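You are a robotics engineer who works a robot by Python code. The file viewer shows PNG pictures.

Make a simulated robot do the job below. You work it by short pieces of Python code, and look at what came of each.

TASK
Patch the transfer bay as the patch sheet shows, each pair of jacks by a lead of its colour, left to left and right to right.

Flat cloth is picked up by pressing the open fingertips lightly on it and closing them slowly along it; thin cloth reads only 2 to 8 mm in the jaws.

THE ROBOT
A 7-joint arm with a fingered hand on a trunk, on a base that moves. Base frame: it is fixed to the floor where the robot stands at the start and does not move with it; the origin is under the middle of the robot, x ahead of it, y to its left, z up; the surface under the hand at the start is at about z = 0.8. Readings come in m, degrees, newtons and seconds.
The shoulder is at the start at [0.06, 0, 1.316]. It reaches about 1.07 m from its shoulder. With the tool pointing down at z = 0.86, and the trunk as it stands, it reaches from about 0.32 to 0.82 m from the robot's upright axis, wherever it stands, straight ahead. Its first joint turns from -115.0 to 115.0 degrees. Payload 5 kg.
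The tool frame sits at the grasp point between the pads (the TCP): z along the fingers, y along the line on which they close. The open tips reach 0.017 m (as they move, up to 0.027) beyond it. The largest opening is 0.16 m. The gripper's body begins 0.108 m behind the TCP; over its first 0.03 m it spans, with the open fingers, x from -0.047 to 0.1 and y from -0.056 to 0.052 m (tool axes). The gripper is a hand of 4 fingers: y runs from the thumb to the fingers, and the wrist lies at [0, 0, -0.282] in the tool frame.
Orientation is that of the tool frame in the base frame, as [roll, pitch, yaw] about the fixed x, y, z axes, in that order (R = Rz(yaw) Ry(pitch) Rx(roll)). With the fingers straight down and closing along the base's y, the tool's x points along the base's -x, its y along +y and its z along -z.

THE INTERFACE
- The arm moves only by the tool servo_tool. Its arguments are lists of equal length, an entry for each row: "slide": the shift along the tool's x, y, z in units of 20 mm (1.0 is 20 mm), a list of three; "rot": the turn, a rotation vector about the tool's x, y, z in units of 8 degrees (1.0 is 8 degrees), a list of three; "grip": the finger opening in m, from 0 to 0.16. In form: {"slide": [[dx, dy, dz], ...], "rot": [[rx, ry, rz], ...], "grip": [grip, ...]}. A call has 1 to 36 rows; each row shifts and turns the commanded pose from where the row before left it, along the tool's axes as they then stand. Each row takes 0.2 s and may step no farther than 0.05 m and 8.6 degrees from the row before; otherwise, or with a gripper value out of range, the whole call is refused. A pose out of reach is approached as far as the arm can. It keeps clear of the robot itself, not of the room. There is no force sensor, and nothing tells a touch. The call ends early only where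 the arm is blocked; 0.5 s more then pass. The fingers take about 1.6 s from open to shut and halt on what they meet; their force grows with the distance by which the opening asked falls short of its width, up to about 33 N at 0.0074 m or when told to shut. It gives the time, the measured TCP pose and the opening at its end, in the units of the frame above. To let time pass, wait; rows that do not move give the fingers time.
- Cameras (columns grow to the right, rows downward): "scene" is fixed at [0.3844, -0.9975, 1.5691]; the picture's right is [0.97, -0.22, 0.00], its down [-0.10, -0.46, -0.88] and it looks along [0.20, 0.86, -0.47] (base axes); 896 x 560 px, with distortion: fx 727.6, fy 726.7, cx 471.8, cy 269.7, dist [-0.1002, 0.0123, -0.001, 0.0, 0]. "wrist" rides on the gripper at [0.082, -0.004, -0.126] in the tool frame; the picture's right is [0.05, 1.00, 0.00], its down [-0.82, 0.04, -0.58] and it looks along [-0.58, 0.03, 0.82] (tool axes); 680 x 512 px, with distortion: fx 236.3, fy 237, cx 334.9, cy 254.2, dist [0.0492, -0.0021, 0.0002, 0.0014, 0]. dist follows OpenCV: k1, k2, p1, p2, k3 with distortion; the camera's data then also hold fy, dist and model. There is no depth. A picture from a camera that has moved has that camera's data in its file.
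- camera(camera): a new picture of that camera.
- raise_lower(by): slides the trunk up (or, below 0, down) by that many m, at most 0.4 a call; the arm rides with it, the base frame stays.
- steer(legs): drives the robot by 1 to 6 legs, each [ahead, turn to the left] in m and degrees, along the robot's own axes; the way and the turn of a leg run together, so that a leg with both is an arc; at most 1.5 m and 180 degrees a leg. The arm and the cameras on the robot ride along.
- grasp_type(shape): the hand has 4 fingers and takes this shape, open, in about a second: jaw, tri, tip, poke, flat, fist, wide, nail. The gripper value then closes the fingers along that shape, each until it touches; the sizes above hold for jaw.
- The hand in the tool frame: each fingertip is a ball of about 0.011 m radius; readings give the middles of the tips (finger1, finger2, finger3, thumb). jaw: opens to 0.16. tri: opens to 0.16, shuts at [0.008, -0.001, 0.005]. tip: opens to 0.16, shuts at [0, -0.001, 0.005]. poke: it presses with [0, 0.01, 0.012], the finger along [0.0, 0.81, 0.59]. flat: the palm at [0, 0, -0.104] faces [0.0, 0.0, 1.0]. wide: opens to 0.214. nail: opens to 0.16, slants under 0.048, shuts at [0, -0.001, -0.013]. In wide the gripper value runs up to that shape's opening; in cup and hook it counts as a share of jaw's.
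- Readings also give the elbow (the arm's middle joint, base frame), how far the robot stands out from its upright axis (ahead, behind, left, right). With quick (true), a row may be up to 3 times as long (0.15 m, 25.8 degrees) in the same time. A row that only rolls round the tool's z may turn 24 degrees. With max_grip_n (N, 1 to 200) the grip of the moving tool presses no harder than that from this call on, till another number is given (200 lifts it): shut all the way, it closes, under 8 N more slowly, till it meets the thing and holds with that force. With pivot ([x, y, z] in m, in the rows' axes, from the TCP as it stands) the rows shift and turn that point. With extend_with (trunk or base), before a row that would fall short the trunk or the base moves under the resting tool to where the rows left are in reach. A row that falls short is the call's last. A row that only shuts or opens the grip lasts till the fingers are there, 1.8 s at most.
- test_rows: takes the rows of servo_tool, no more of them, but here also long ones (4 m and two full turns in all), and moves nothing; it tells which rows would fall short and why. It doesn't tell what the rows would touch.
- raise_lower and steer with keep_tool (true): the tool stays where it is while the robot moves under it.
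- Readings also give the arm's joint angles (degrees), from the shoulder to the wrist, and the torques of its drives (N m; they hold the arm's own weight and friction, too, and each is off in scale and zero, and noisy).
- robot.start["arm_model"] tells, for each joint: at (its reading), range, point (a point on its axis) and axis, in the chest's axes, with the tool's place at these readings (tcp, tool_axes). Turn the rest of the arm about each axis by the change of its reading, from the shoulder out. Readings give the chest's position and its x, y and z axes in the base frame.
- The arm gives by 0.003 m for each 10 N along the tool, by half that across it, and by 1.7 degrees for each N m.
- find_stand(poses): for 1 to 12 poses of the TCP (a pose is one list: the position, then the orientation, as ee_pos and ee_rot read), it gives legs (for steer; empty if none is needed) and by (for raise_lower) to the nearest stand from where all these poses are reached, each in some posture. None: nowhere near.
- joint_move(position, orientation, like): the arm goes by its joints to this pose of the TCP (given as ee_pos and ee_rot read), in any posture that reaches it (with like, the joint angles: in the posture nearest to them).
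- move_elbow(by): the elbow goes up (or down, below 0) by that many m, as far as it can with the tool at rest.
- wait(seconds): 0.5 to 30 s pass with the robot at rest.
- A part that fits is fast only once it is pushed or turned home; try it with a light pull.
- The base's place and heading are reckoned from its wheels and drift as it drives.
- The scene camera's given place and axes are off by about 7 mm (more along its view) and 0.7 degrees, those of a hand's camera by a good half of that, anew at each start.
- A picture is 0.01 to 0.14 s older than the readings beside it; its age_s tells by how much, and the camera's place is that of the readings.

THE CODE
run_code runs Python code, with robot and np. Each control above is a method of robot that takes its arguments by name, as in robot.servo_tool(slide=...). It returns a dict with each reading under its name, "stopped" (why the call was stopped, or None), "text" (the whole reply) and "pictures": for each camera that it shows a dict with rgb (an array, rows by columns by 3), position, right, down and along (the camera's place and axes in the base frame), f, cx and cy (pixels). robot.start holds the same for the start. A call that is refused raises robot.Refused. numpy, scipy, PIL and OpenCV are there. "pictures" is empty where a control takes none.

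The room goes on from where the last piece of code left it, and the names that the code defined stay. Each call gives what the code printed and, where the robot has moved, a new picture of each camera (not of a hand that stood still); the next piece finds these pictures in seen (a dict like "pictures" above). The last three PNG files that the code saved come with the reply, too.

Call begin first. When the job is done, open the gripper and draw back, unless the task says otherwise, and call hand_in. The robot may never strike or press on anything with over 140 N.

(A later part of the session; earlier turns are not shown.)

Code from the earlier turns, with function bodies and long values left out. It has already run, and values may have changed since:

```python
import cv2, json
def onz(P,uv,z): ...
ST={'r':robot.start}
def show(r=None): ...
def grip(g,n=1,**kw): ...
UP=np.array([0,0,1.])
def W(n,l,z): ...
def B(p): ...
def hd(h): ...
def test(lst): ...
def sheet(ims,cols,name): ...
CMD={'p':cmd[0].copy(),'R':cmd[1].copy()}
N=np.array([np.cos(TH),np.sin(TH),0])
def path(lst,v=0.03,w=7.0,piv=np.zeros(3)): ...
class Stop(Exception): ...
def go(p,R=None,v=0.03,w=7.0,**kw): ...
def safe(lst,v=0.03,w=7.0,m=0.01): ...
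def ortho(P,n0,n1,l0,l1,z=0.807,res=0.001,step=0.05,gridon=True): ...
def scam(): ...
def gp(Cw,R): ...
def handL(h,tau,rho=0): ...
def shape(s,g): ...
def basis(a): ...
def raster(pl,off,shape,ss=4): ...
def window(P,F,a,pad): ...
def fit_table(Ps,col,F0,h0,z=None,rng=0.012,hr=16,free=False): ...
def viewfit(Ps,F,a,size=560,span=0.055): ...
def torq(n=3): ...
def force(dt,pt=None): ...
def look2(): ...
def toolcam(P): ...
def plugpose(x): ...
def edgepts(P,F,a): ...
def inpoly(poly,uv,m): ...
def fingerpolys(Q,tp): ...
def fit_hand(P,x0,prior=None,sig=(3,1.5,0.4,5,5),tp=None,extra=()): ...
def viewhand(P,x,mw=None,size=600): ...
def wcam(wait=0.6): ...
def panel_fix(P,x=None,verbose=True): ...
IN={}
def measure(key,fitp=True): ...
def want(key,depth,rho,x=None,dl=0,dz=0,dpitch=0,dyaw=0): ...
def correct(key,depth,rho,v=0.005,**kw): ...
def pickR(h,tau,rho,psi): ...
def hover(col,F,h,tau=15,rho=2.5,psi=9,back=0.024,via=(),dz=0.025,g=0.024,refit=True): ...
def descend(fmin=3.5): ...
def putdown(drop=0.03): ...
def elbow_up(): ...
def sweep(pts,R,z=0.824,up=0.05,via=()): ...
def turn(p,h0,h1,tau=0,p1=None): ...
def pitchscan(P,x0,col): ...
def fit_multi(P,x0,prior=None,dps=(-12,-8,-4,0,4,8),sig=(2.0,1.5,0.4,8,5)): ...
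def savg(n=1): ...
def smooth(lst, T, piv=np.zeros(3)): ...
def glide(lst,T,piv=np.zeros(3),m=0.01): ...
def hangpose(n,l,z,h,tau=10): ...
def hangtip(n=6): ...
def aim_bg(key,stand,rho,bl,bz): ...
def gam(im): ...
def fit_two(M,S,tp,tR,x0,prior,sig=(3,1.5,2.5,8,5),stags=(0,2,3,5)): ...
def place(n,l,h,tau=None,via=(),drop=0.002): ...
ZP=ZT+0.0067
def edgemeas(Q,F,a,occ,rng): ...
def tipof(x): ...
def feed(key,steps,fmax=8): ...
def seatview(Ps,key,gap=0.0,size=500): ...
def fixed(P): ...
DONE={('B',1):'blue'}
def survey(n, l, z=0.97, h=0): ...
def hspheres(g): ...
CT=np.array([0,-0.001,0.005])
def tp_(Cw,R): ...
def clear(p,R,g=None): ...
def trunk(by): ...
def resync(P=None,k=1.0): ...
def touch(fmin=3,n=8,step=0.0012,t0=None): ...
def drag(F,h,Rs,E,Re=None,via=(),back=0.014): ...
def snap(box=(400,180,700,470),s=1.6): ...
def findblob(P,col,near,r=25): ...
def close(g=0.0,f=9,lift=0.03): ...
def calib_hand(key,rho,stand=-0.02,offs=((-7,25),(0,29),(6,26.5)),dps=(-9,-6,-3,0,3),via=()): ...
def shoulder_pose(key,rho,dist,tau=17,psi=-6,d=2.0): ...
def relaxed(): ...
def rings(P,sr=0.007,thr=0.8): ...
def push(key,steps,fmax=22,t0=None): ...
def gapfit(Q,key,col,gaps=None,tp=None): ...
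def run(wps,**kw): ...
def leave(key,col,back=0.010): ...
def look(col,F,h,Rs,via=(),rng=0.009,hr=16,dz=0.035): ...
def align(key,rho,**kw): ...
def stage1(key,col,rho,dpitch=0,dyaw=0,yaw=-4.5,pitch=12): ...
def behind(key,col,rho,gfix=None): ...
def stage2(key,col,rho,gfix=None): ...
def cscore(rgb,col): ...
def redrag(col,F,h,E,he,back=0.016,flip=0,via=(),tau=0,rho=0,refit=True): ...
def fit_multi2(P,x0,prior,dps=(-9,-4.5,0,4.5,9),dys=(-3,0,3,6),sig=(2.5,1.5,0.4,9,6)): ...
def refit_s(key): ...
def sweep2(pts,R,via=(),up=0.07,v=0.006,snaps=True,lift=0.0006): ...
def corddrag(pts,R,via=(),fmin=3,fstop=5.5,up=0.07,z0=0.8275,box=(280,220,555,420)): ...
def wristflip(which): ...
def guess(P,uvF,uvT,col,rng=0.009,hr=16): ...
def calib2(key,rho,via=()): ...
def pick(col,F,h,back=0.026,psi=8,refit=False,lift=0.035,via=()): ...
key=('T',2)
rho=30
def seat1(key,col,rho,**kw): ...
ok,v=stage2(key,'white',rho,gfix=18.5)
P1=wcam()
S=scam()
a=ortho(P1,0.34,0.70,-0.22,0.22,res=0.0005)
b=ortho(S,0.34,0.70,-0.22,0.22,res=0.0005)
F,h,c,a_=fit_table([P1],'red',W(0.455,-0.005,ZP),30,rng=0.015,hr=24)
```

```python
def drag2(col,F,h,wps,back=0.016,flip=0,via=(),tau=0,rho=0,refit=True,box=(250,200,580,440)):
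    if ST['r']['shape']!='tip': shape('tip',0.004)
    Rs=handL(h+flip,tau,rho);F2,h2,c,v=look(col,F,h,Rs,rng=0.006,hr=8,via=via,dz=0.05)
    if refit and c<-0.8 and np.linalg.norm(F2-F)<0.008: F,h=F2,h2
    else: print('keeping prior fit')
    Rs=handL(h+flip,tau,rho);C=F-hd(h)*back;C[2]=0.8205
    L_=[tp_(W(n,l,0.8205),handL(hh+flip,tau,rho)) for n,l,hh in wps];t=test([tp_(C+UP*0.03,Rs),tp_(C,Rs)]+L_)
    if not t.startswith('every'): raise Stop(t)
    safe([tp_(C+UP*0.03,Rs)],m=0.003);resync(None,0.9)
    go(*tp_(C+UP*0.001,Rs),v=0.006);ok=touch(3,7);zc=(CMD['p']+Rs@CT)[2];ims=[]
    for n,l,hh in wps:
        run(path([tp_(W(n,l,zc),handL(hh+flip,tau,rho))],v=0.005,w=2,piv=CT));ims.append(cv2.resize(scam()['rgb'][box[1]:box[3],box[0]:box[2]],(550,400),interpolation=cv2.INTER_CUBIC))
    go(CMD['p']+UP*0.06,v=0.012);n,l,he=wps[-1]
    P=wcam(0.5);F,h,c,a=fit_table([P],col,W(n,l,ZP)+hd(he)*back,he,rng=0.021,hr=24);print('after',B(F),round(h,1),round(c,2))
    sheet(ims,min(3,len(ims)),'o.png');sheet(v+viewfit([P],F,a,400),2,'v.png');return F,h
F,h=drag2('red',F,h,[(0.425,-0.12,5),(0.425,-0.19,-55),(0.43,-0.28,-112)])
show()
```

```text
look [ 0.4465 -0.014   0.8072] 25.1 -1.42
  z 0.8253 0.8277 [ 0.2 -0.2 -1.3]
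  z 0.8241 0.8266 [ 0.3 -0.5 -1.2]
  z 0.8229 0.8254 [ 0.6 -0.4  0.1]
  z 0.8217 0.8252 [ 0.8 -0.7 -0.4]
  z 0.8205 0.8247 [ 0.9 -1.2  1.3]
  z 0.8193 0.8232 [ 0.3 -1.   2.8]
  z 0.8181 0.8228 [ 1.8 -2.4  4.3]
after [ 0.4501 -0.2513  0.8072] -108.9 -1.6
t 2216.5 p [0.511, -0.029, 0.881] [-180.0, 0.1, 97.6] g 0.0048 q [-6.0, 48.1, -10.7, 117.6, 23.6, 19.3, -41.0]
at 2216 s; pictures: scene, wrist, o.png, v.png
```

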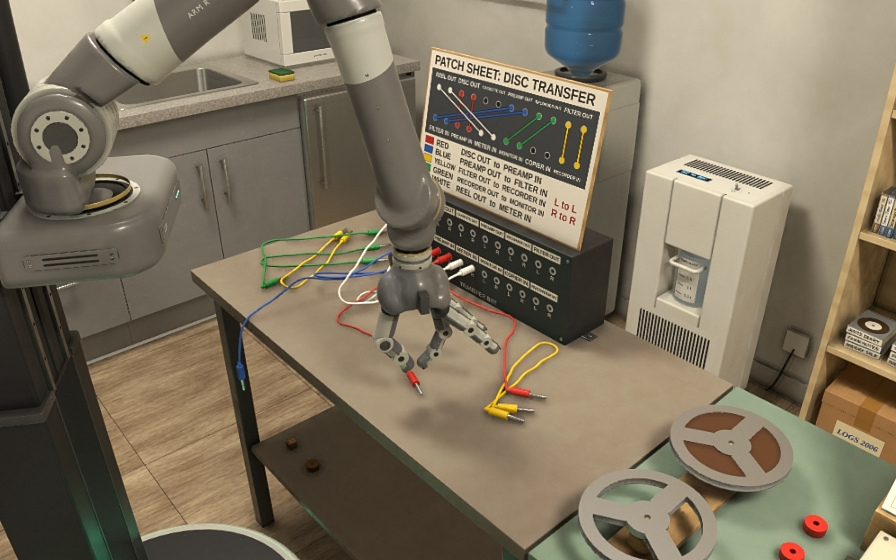

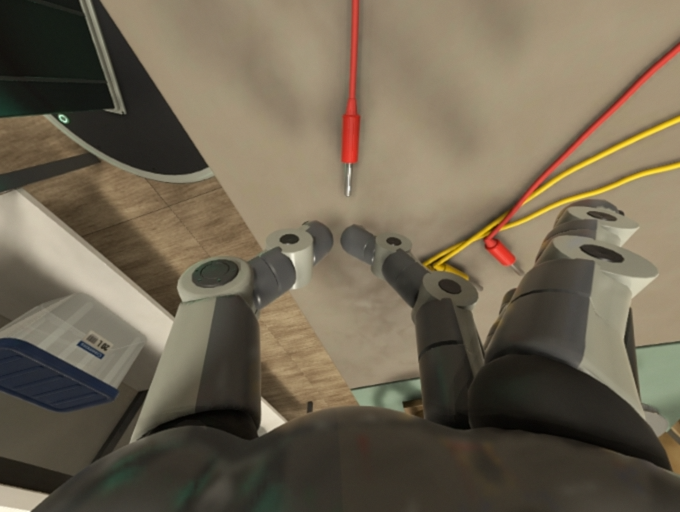

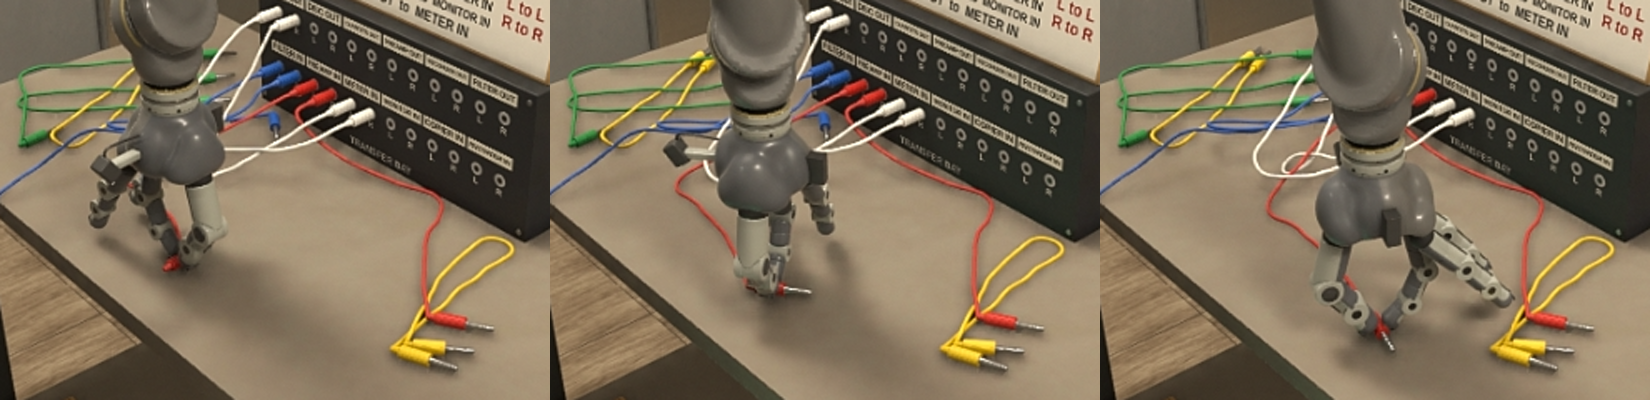

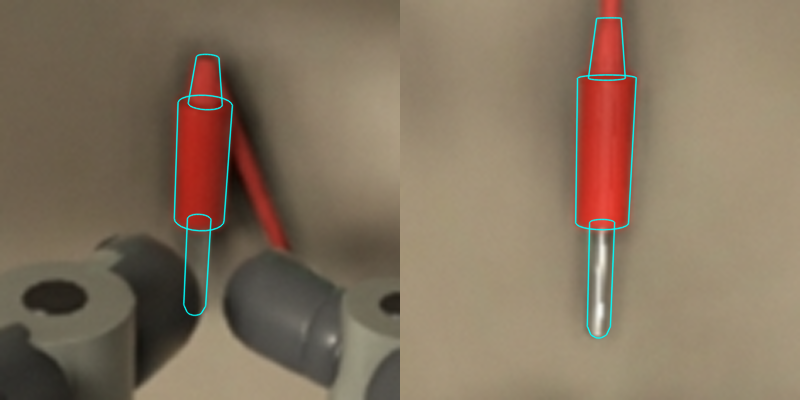

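```python
key=('T',3);rho=30;SKIP={key}
v=pick('red',F,h);sheet(v,3,'o.png')
if ST['r']['grip_width']>0.003:
    glide([gp(W(0.475,-0.185,0.875),handL(-88,4,4)),gp(W(0.525,-0.11,0.925),handL(-55,2,8))],7,m=0.004);print(ST['r']['grip_width'])
    glide([gp(W(0.59,-0.035,0.97),handL(-20,4,17)),gp(W(0.648,0.016,0.98),handL(5,8,29))],7,m=0.004);print(ST['r']['grip_width'])
    v=calib2(key,rho);sheet(v,4,'v.png')
show()
```

```text
fit [ 0.4501 -0.2513  0.8072] -108.9 0 shift [0. 0. 0.] off [-3.7303  1.3978  4.1908] [-23.7, 56.4, -15.0, 117.3, 25.5, 6.4, -31.3]
  z 0.8135 cmd 0.8145 f [-0.1  0.2  1. ]
  z 0.8129 cmd 0.8133 f [-0.7 -0.1  2.1]
  z 0.8127 cmd 0.8121 f [-0.6  0.4  3.9]
  z 0.8126 cmd 0.8109 f [-1.2  1.9  6.5]
pinch-aim [ 1.8  0.  -0.9]
  cands [(44.2, 27.0, 9.2), (44.1, 27.0, 9.2), (17.4, 27.9, 14.5)]
width 0.0088 0.0078 x [27.   -1.01  6.04  9.21 -5.86] {0: (7.0, -0.07), 1: (3.0, 0.28), 2: (9.4, 0.1), 3: (11.0, -0.11), 4: (3.0, -0.17), 5: (6.0, 0.15)}
0.0059
0.005
  cands [(52.2, 23.4, -0.6, -1.0), (52.0, 23.4, -0.6, -1.0), (51.8, 23.4, -0.7, -1.0), (51.8, 23.4, -0.6, -1.0), (51.7, 23.4, -0.6, -1.0), (51.6, 23.3, -0.7, -1.0)]
x [23.39 -0.81  6.09 -0.62 -0.97] {0: (6.0, -0.24), 1: (6.0, -0.05), 2: (19.4, -0.2), 3: (11.0, 0.08), 4: (1.0, 0.49), 5: (8.4, -0.06)}
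  cands [(55.7, 23.4, -0.3, -0.9), (55.7, 23.4, -0.7, -0.9), (55.7, 23.4, -0.5, -0.9), (55.7, 23.4, -0.7, -0.9), (55.5, 23.4, -0.5, -0.9), (54.4, 23.3, -0.9, -0.9)]
x [23.42 -0.8   6.01 -0.35 -0.87] {0: (6.0, -0.39), 1: (6.0, 0.05), 2: (22.0, -0.08), 3: (11.0, -0.02), 4: (1.0, -0.21), 5: (9.0, -0.02)}
tip diff 0.2 w 0.0045
t 2259.8 p [0.5772, 0.3334, 0.9589] [149.6, 10.7, -150.4] g 0.0045 q [10.6, 62.1, 41.0, 94.2, -15.6, 36.3, -114.9]
at 2260 s; pictures: scene, wrist, o.png, v.png
```

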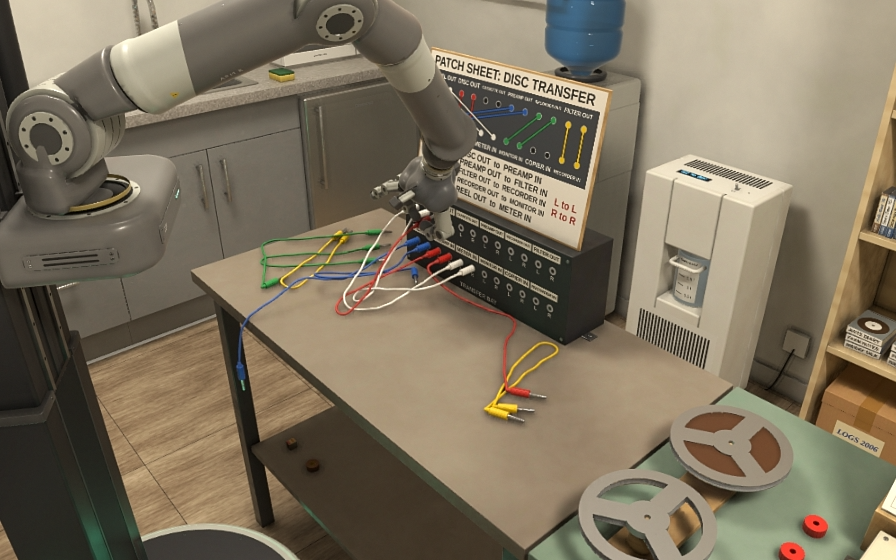

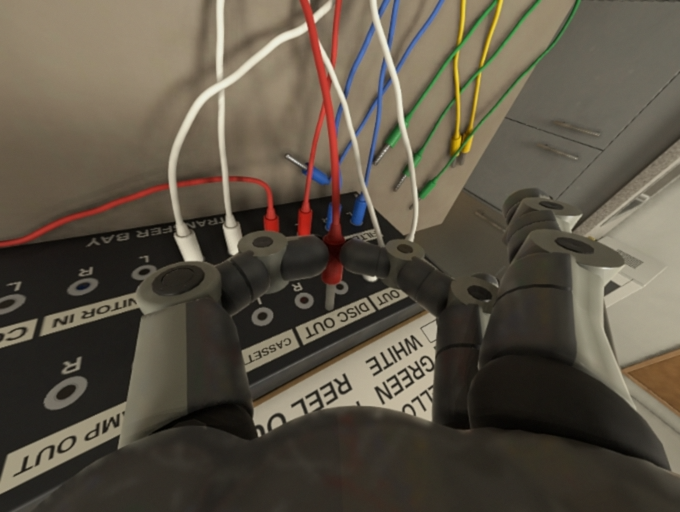

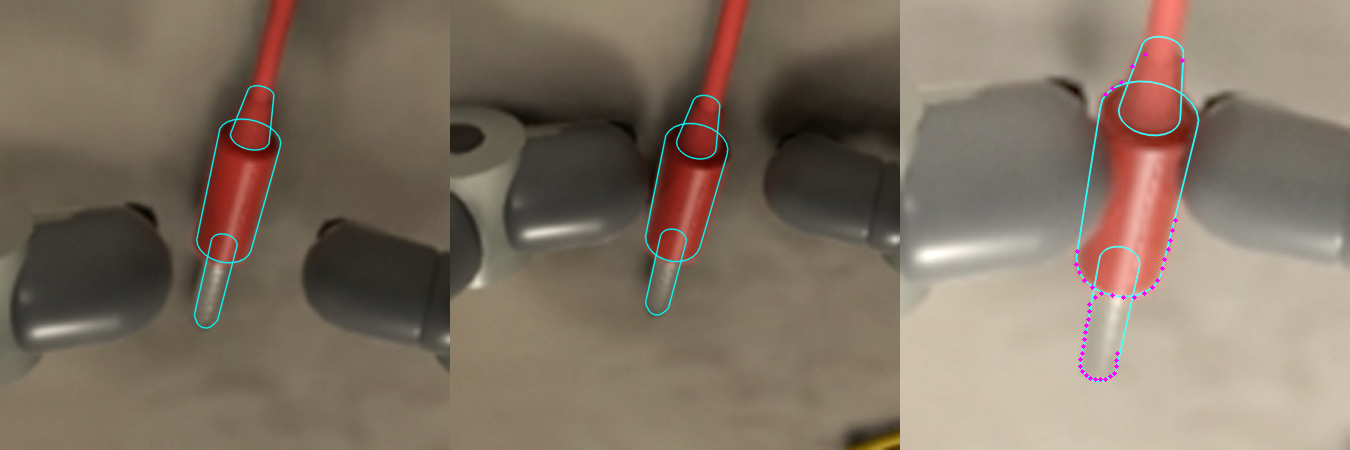

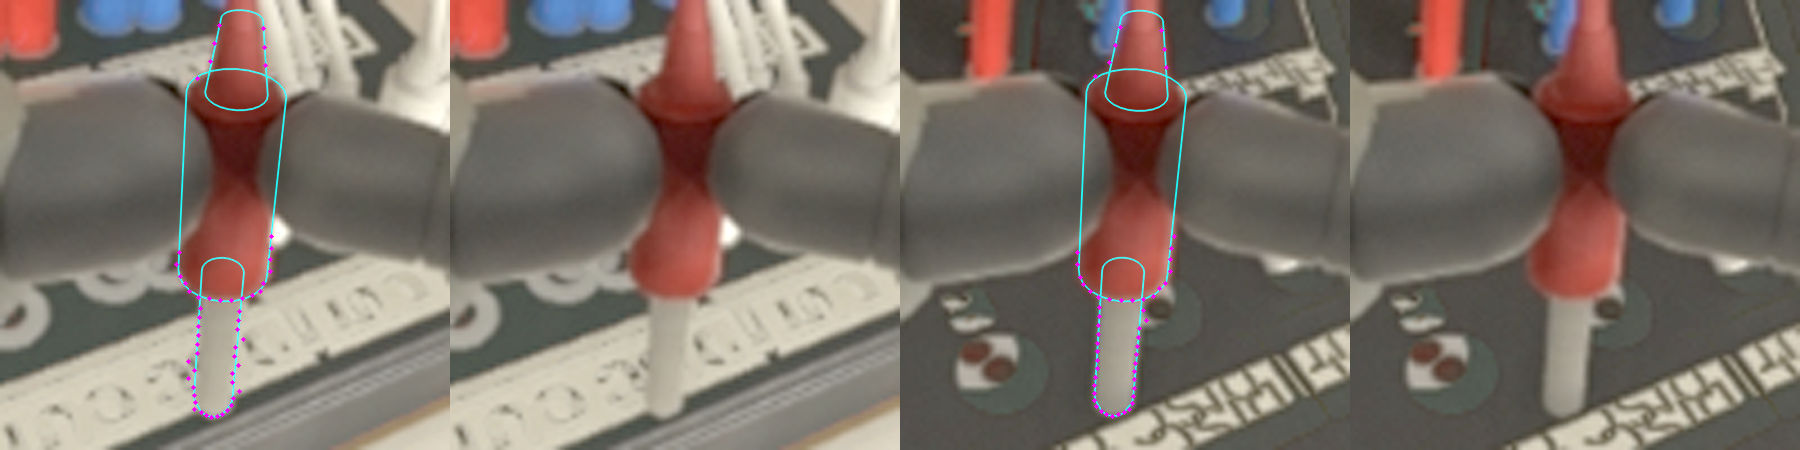

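```python
print([(round(c*1000,1),n) for c,n in clear(*want(key,0.006,rho,dpitch=4))[:3]])
ok,v=seat1(key,'red',rho,dpitch=4,yaw=-4,pitch=8)
sheet(v,4,'v.png');print(ok)
```

```text
[(10.8, 's3/bay'), (19.8, 'wr/sheet'), (22.7, 'box/sheet')]
  rings T4 T7 B7  corr [-0.34  1.13 -0.6 ] rms 0.04
  x [23.4  -0.8   6.05 -0.49 -0.92] tip-hole [-10.37   0.18  -0.47] axis deg [-0.5  4. ] 
  rings T4 T7 B7  corr [-0.39  1.08 -0.63] rms 0.04
  x [23.4  -0.8   6.05 -0.49 -0.92] tip-hole [-4.24 -1.19  1.4 ] axis deg [-0.1  3.9] 
  rings T4 T7 B7  corr [-0.34  0.5  -0.38] rms 0.02
  x [23.4  -0.8   6.05 -0.49 -0.92] tip-hole [-2.87  0.4   0.19] axis deg [0.5 4. ] 
  rings T4 T7 B7  corr [-0.29  1.19 -0.67] rms 0.03
  x [23.4  -0.8   6.05 -0.49 -0.92] tip-hole [ 1.56  0.38 -0.4 ] axis deg [0.5 4. ] 
force [-0.1  0.2 -1.1] 0.005 clear [(16.0, 's3/bay'), (23.0, 'wr/sheet')]
  rings T4 B7  corr [-0.5   0.56  0.02] rms 0.02
  x [23.4  -0.8   6.05 -0.49 -0.92] tip-hole [ 5.51  0.39 -0.55] axis deg [0.4 4. ] 
force [-0.3 -0.  -0.2] 0.005 clear [(12.0, 's3/bay'), (19.4, 'wr/sheet')]
  rings T4 T7 B7  corr [-0.34 -0.33 -0.33] rms 0.02
  x [24.25 -0.8   6.05  8.   -4.  ] tip-hole [ 7.71 -1.1   0.71] axis deg [-0.4 -0.2] 
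  rings T4 T7 B7  corr [0.33 0.16 0.02] rms 0.03
  x [24.25 -0.8   6.05  8.   -4.  ] tip-hole [10.91 -1.09  0.81] axis deg [-0.3 -0.1] 
force [1.1 0.4 0.1] 0.0039 clear [(6.6, 's3/bay'), (24.7, 's3/sheet')]
  rings T4 T7 B7  corr [ 0.21  0.27 -0.35] rms 0.03
  x [24.25 -0.8   6.05  8.   -4.  ] tip-hole [11.8  -0.05  0.72] axis deg [-0.4 -0.1] 
force [-0.2  0.2 -0.1] 0.0039 clear [(5.6, 's3/bay'), (23.7, 's3/sheet')]
  rings T4 T7 B7  corr [-0.61  1.67 -0.37] rms 0.02
  x [24.25 -0.8   6.05  8.   -4.  ] tip-hole [12.64  0.15  0.04] axis deg [-0.3 -0.2] 
force [-1.3  0.9  0.4] 0.0039 clear [(4.9, 's3/bay'), (23.0, 's3/sheet')]
  rings T4 T7 B7  corr [-0.61  1.67 -0.37] rms 0.02
gap 22.0
refit [19.2 -1.3  5.8  7.1 -3.6] 19.3 depth 7.6
  rings T4 T7 B7  corr [-0.56  1.7  -0.4 ] rms 0.02
gapfit 21.0
True
at 2287 s; pictures: scene, wrist, v.png
```

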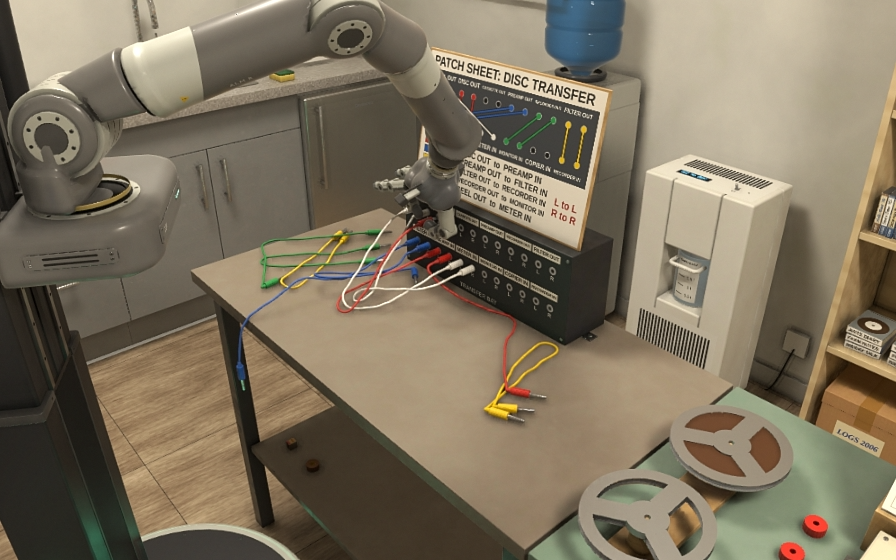

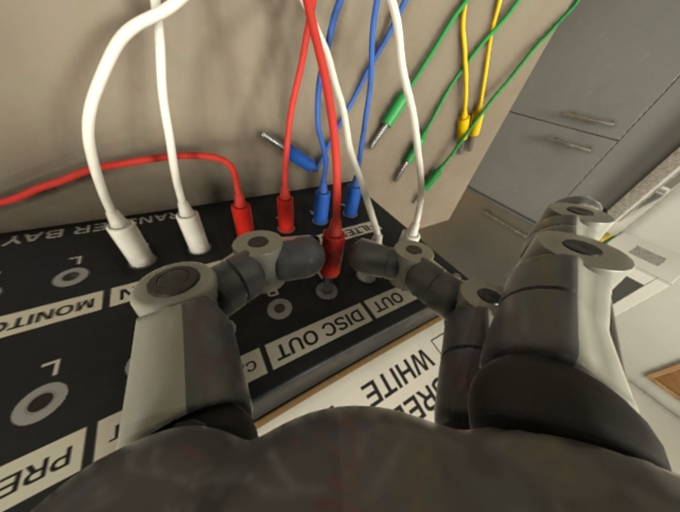

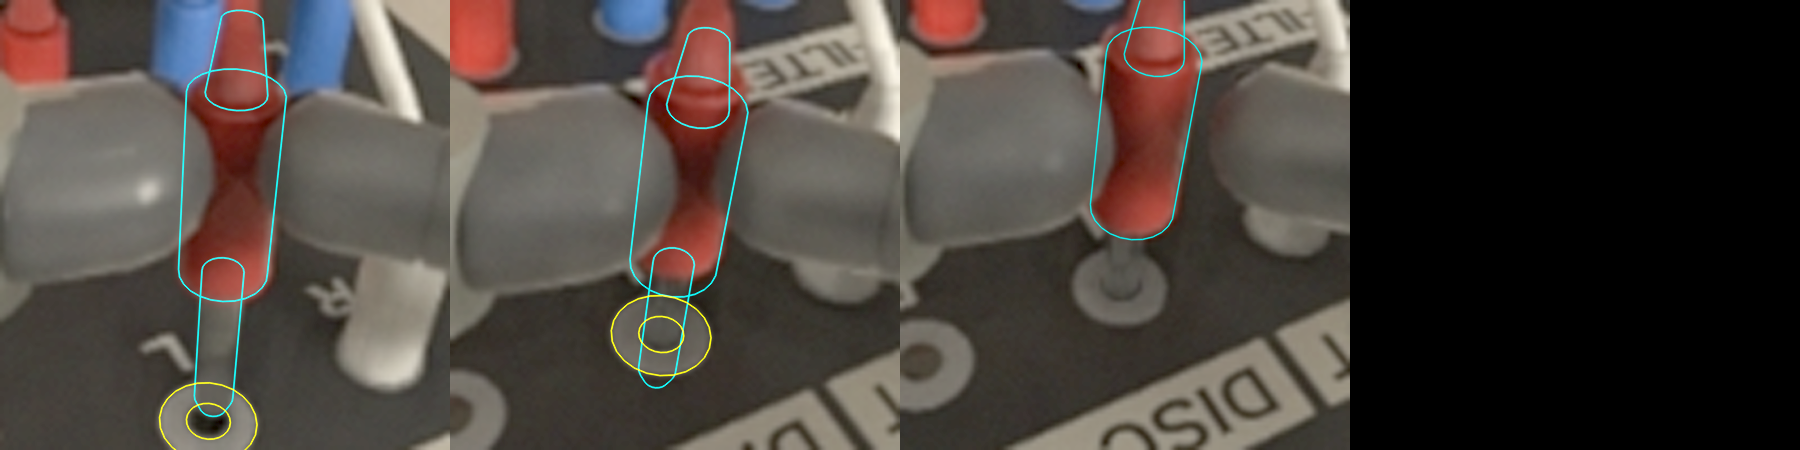

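```python
ok,v=stage2(key,'red',rho,gfix=21)
sheet(v,4,'v.png');print(ok,DONE)
```

```text
rings T4 T7 B7  corr [-0.09  0.79 -0.58] rms 0.01
  rings T4 T7 B7  corr [-0.91  0.78 -1.74] rms 0.02
gap 21.0 off [ 0.9886 -0.7439  0.6364]
  rings T4 T7 B7  corr [0.8  0.76 0.01] rms 0.04
pinch [-61.8   0.4   0.5] 0.0
  pinch [-59.8  -0.8   0.5] f [-3.5  0.9 -0.3] w 0.0 clr [(25, 's3/bay')] 3
  pinch [-56.1  -0.9   2. ] f [-1.7  0.8 -1.4] w 0.0 clr [(21, 's3/bay')] 3
  pinch [-54.4  -0.6   1.1] f [-2.9  1.5 -0.6] w 0.0 clr [(19, 's3/bay')] 3
  pinch [-52.7   0.2   1.3] f [-8.1 -0.5  0.2] w 0.0 clr [(17, 's3/bay')] 3
  pinch [-51.4   0.3   0.8] f [-13.   -1.    0.8] w 0.0 clr [(16, 's3/bay')] 3
  pinch [-46.9  -0.2   1.1] f [-8.4  0.5 -0.9] w 0.0 clr [(12, 's3/bay')] 3
  pinch [-44.4   0.    1.2] f [-9.1 -0.5 -0.6] w 0.0 clr [(9, 's3/bay')] 3
  pinch [-43.  -0.   1.] f [-9.7  0.4 -0.1] w 0.0 clr [(8, 's3/bay')] 3
  pinch [-41.4  -0.3   0.8] f [-12.3   0.    0.9] w 0.0 clr [(6, 's3/bay')] 3
  pinch [-41.2  -0.2   0.5] f [-16.    0.    2.2] w 0.0 clr [(6, 's3/bay')] 3
  rings T7 T8 T9 T10 B7 B8 B9 B10 B11 B12  corr [-0.36  1.32  0.1 ] rms 0.04
gap wrist 0.0 scene 2.5
True {('B', 1): 'blue', ('B', 2): 'blue', ('B', 3): 'red', ('B', 4): 'red', ('B', 5): 'white', ('B', 6): 'white', ('T', 1): 'white', ('T', 2): 'white', ('T', 3): 'red'}
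at 2318 s; pictures: scene, wrist, v.png
```

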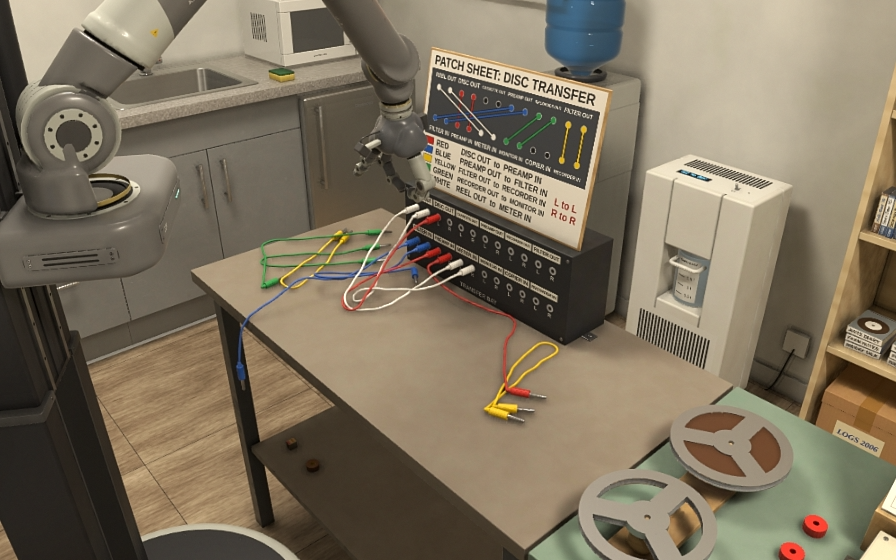

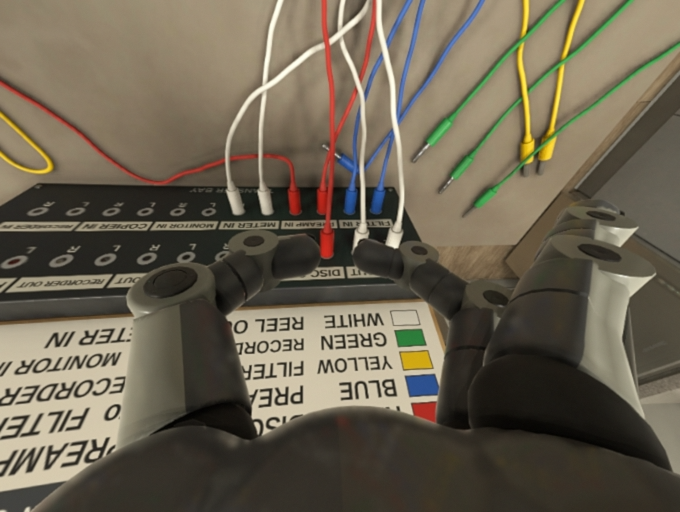

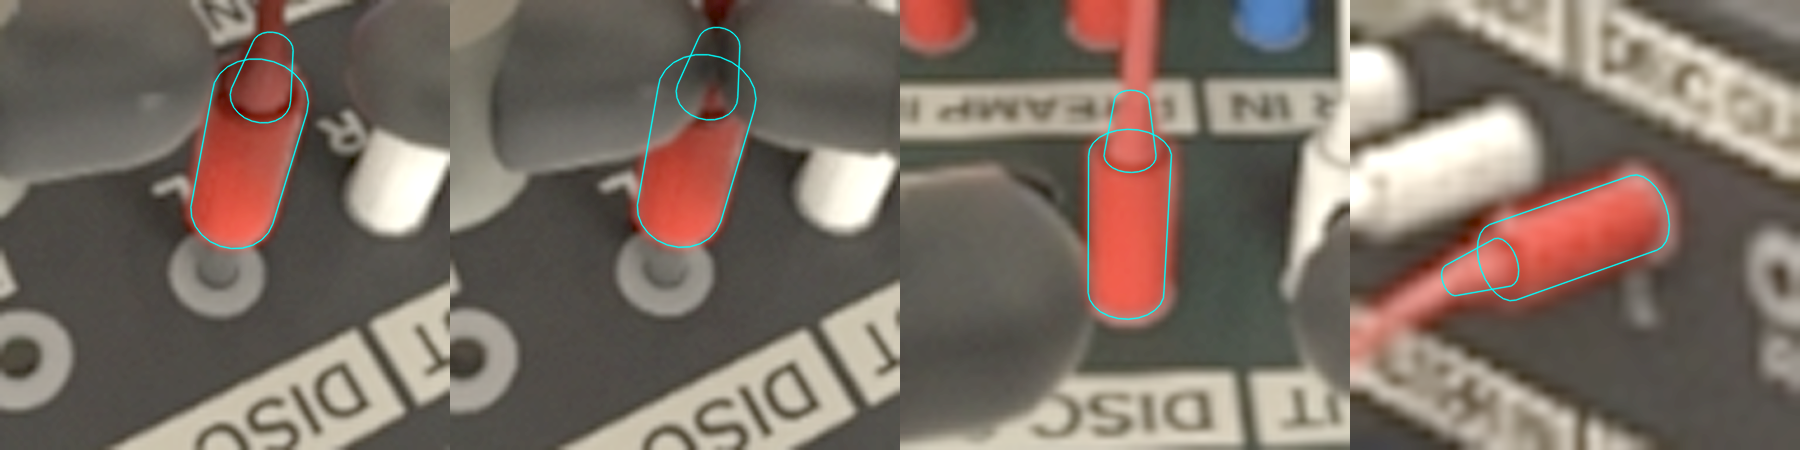

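```python
safe([(W(0.58,-0.05,1.05),handL(0,5))]);shape('tip',0.004)
safe([(W(0.58,-0.42,0.93),handL(-60,0))]);elbow_up();resync();P1=wcam();S=scam()
a=ortho(P1,0.44,0.78,-0.56,-0.18,res=0.0005);b=ortho(S,0.44,0.78,-0.56,-0.18,res=0.0005)
F,h,c,a_=fit_table([P1],'red',W(0.575,-0.42,ZP),-70,rng=0.018,hr=24);print(B(F),h,c)
sheet([gam(a),b],2,'o.png');sheet(viewfit([P1],F,a_,400),1,'v.png');show()
```

```text
[ 0.5772 -0.4027  0.8072] -60.24368103199649 -1.7590820102619553
t 2330.1 p [0.706, -0.0792, 0.9322] [179.8, 0.0, 149.5] g 0.0036 q [6.8, 58.2, -0.5, 78.2, -12.4, 50.6, -80.4]
at 2330 s; pictures: scene, wrist, o.png, v.png
```

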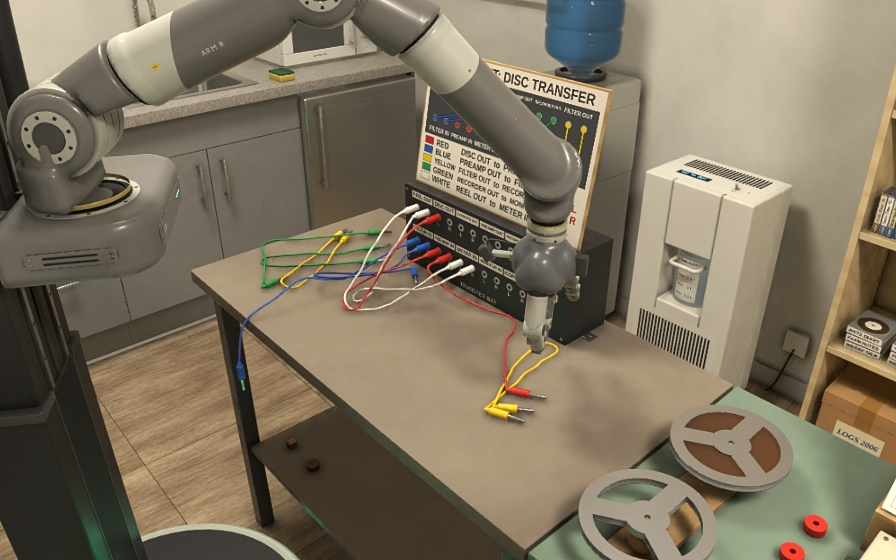

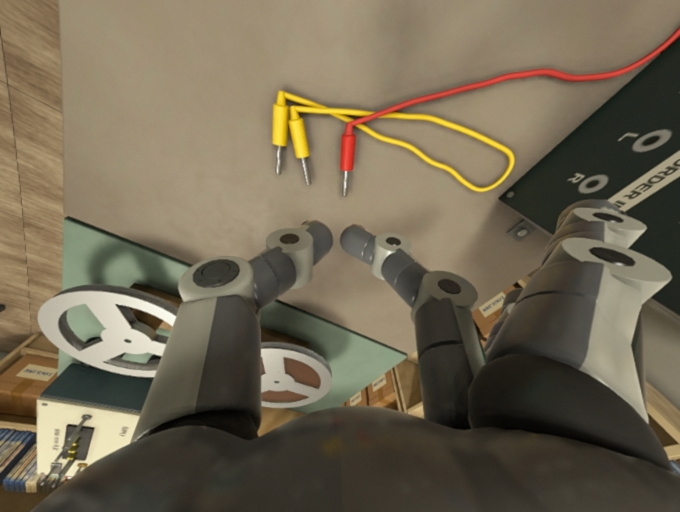

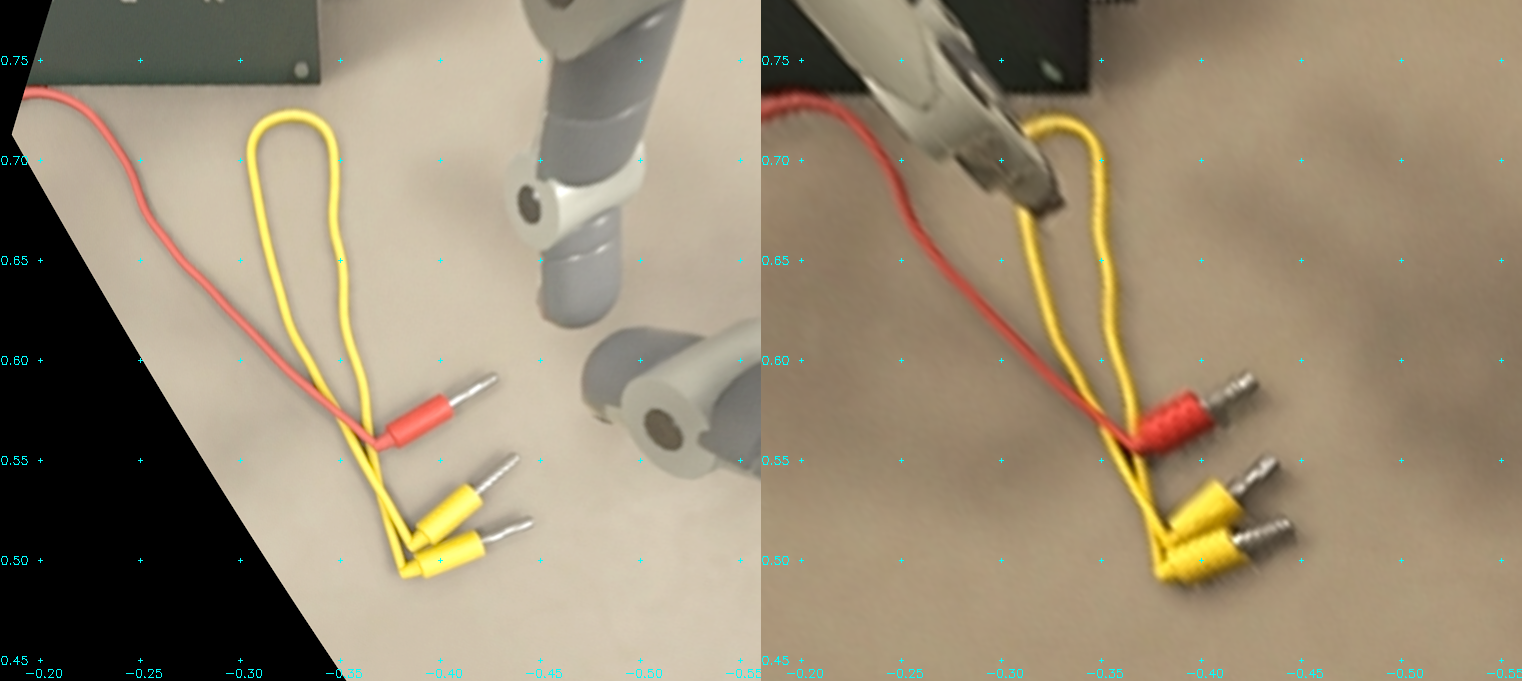

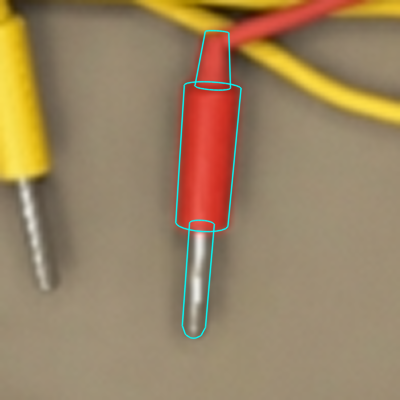

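```python
print(B(np.array(onz(P1,(523,232),0.803)).reshape(-1)[:3]))
F,h=drag2('red',F,h,[(0.628,-0.43,-100)],box=(330,220,660,460))
show()
```

```text
[ 0.8053 -0.3516  0.803 ]
look [ 0.5759 -0.4022  0.8072] -60.4 -1.39
  z 0.8253 0.8251 [-0.2 -0.2  0.4]
  z 0.8241 0.8245 [-0.4 -0.2  0.4]
  z 0.8229 0.8223 [-0.2 -0.2  1.3]
  z 0.8217 0.8243 [-0.6 -0.2  2. ]
  z 0.8205 0.8221 [-0.9 -0.3  3.5]
after [ 0.6283 -0.4431  0.8072] -89.0 -1.39
t 2351.7 p [0.7592, -0.0594, 0.8809] [-180.0, 0.0, 109.5] g 0.0059 q [0.3, 71.3, -9.0, 60.0, -4.0, 57.8, -45.8]
at 2352 s; pictures: scene, wrist, o.png, v.png
```

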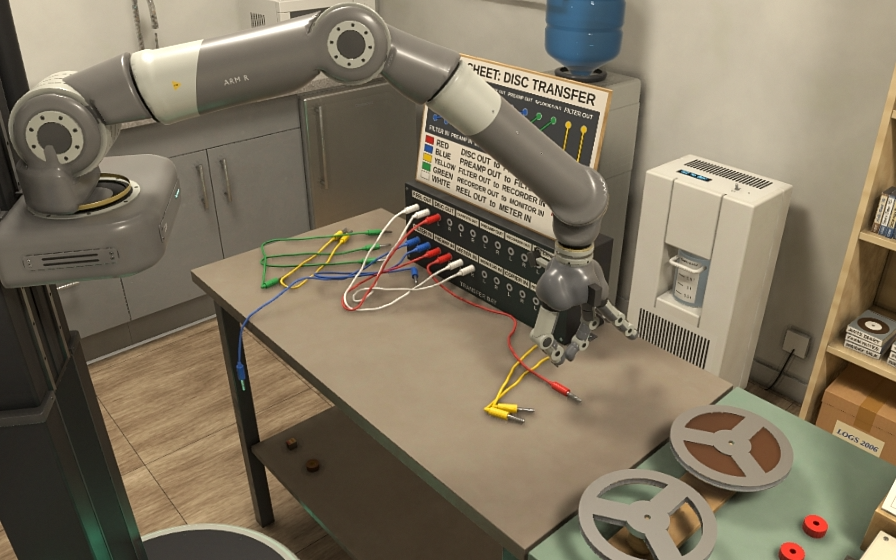

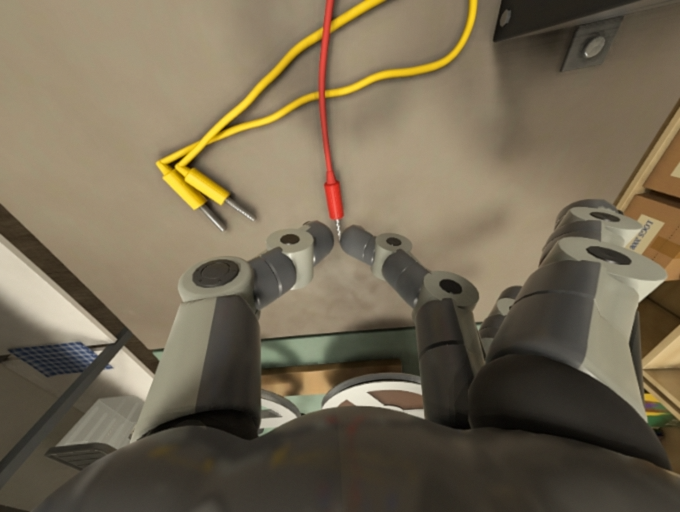

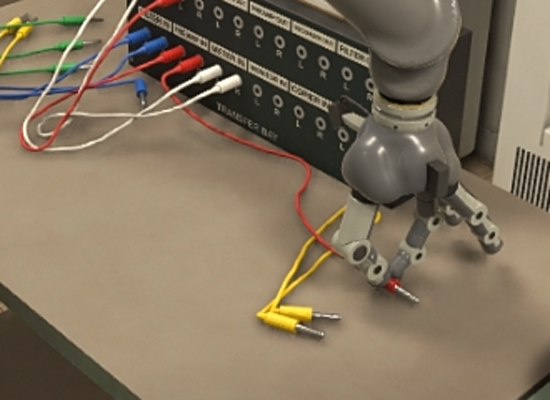

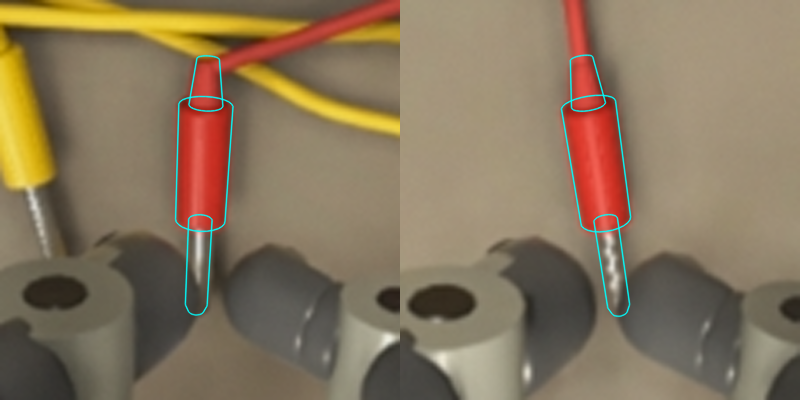

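```python
key=('T',4);rho=30;SKIP={key}
v=pick('red',F,h,psi=5);sheet(v,3,'o.png');ims=[]
if ST['r']['grip_width']>0.003:
    glide([gp(W(0.56,-0.38,0.87),handL(-100,6,4)),gp(W(0.47,-0.31,0.88),handL(-118,4,4)),gp(W(0.425,-0.21,0.89),handL(-115,4,4))],8,m=0.004);print(ST['r']['grip_width']);ims.append(snap((300,170,660,450),1.6))
    glide([gp(W(0.47,-0.11,0.935),handL(-62,3,8)),gp(W(0.575,-0.055,0.975),handL(-20,4,18)),gp(W(0.648,-0.02,0.98),handL(5,8,29))],10,m=0.004);print(ST['r']['grip_width'])
    v=calib2(key,rho);sheet(v,4,'v.png');sheet(ims,1,'z.png')
show()
```

```text
fit [ 0.6283 -0.4431  0.8072] -89.0 0 shift [0. 0. 0.] off [ 0.091   1.5558 -0.8082] [-4.7, 72.6, -10.5, 68.7, -4.2, 37.2, -46.9]
  z 0.8154 cmd 0.8145 f [-0.1 -0.4 -0.1]
  z 0.8151 cmd 0.8133 f [-0.3 -0.5 -1. ]
  z 0.8151 cmd 0.8121 f [ 0.2 -0.2 -0.7]
  z 0.8128 cmd 0.8109 f [ 0.2 -0.3 -0.2]
  z 0.8123 cmd 0.8097 f [-0.2 -1.4  3.4]
  z 0.8124 cmd 0.8085 f [-1.1 -1.3  5.3]
pinch-aim [-0.5  0.4 -1.1]
  cands [(56.2, 27.3, 10.1), (54.9, 27.4, 10.2), (54.9, 27.3, 10.1)]
width 0.0081 0.0059 x [27.32 -1.09  6.12 10.07 -3.35] {0: (7.0, -0.1), 1: (4.0, 0.63), 2: (17.6, 0.14), 3: (11.0, -0.03), 4: (2.0, -0.17), 5: (7.9, 0.02)}
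0.0062
0.0033
  cands [(53.5, 22.6, -6.1, 0.4), (53.2, 22.6, -6.1, 0.4), (53.1, 22.6, -6.1, 0.4), (53.0, 22.6, -6.1, 0.4), (53.0, 22.6, -6.1, 0.4), (52.9, 22.6, -6.1, 0.4)]
x [22.65 -1.15  6.23 -6.13  0.43] {0: (8.0, 0.09), 1: (6.0, 0.1), 2: (22.1, 0.01), 3: (11.0, 0.02), 4: (1.0, 0.19), 5: (9.0, -0.08)}
  cands [(57.5, 22.4, -6.1, 0.8), (57.3, 22.5, -6.0, 0.8), (57.2, 22.3, -6.4, 0.9), (57.2, 22.4, -6.1, 0.8), (57.2, 22.3, -6.4, 0.9), (55.9, 22.3, -6.5, 0.9)]
x [22.4  -1.01  6.12 -6.09  0.82] {0: (8.0, -0.35), 1: (6.0, -0.38), 2: (21.0, -0.05), 3: (11.0, 0.03), 4: (1.0, 0.58), 5: (9.0, -0.05)}
tip diff 0.6 w 0.0032
t 2402.9 p [0.5928, 0.3029, 0.9559] [149.4, 10.4, -153.0] g 0.0032 q [17.3, 65.5, 46.4, 93.9, -26.7, 38.1, -108.3]
at 2403 s; pictures: scene, wrist, o.png, v.png, z.png
```

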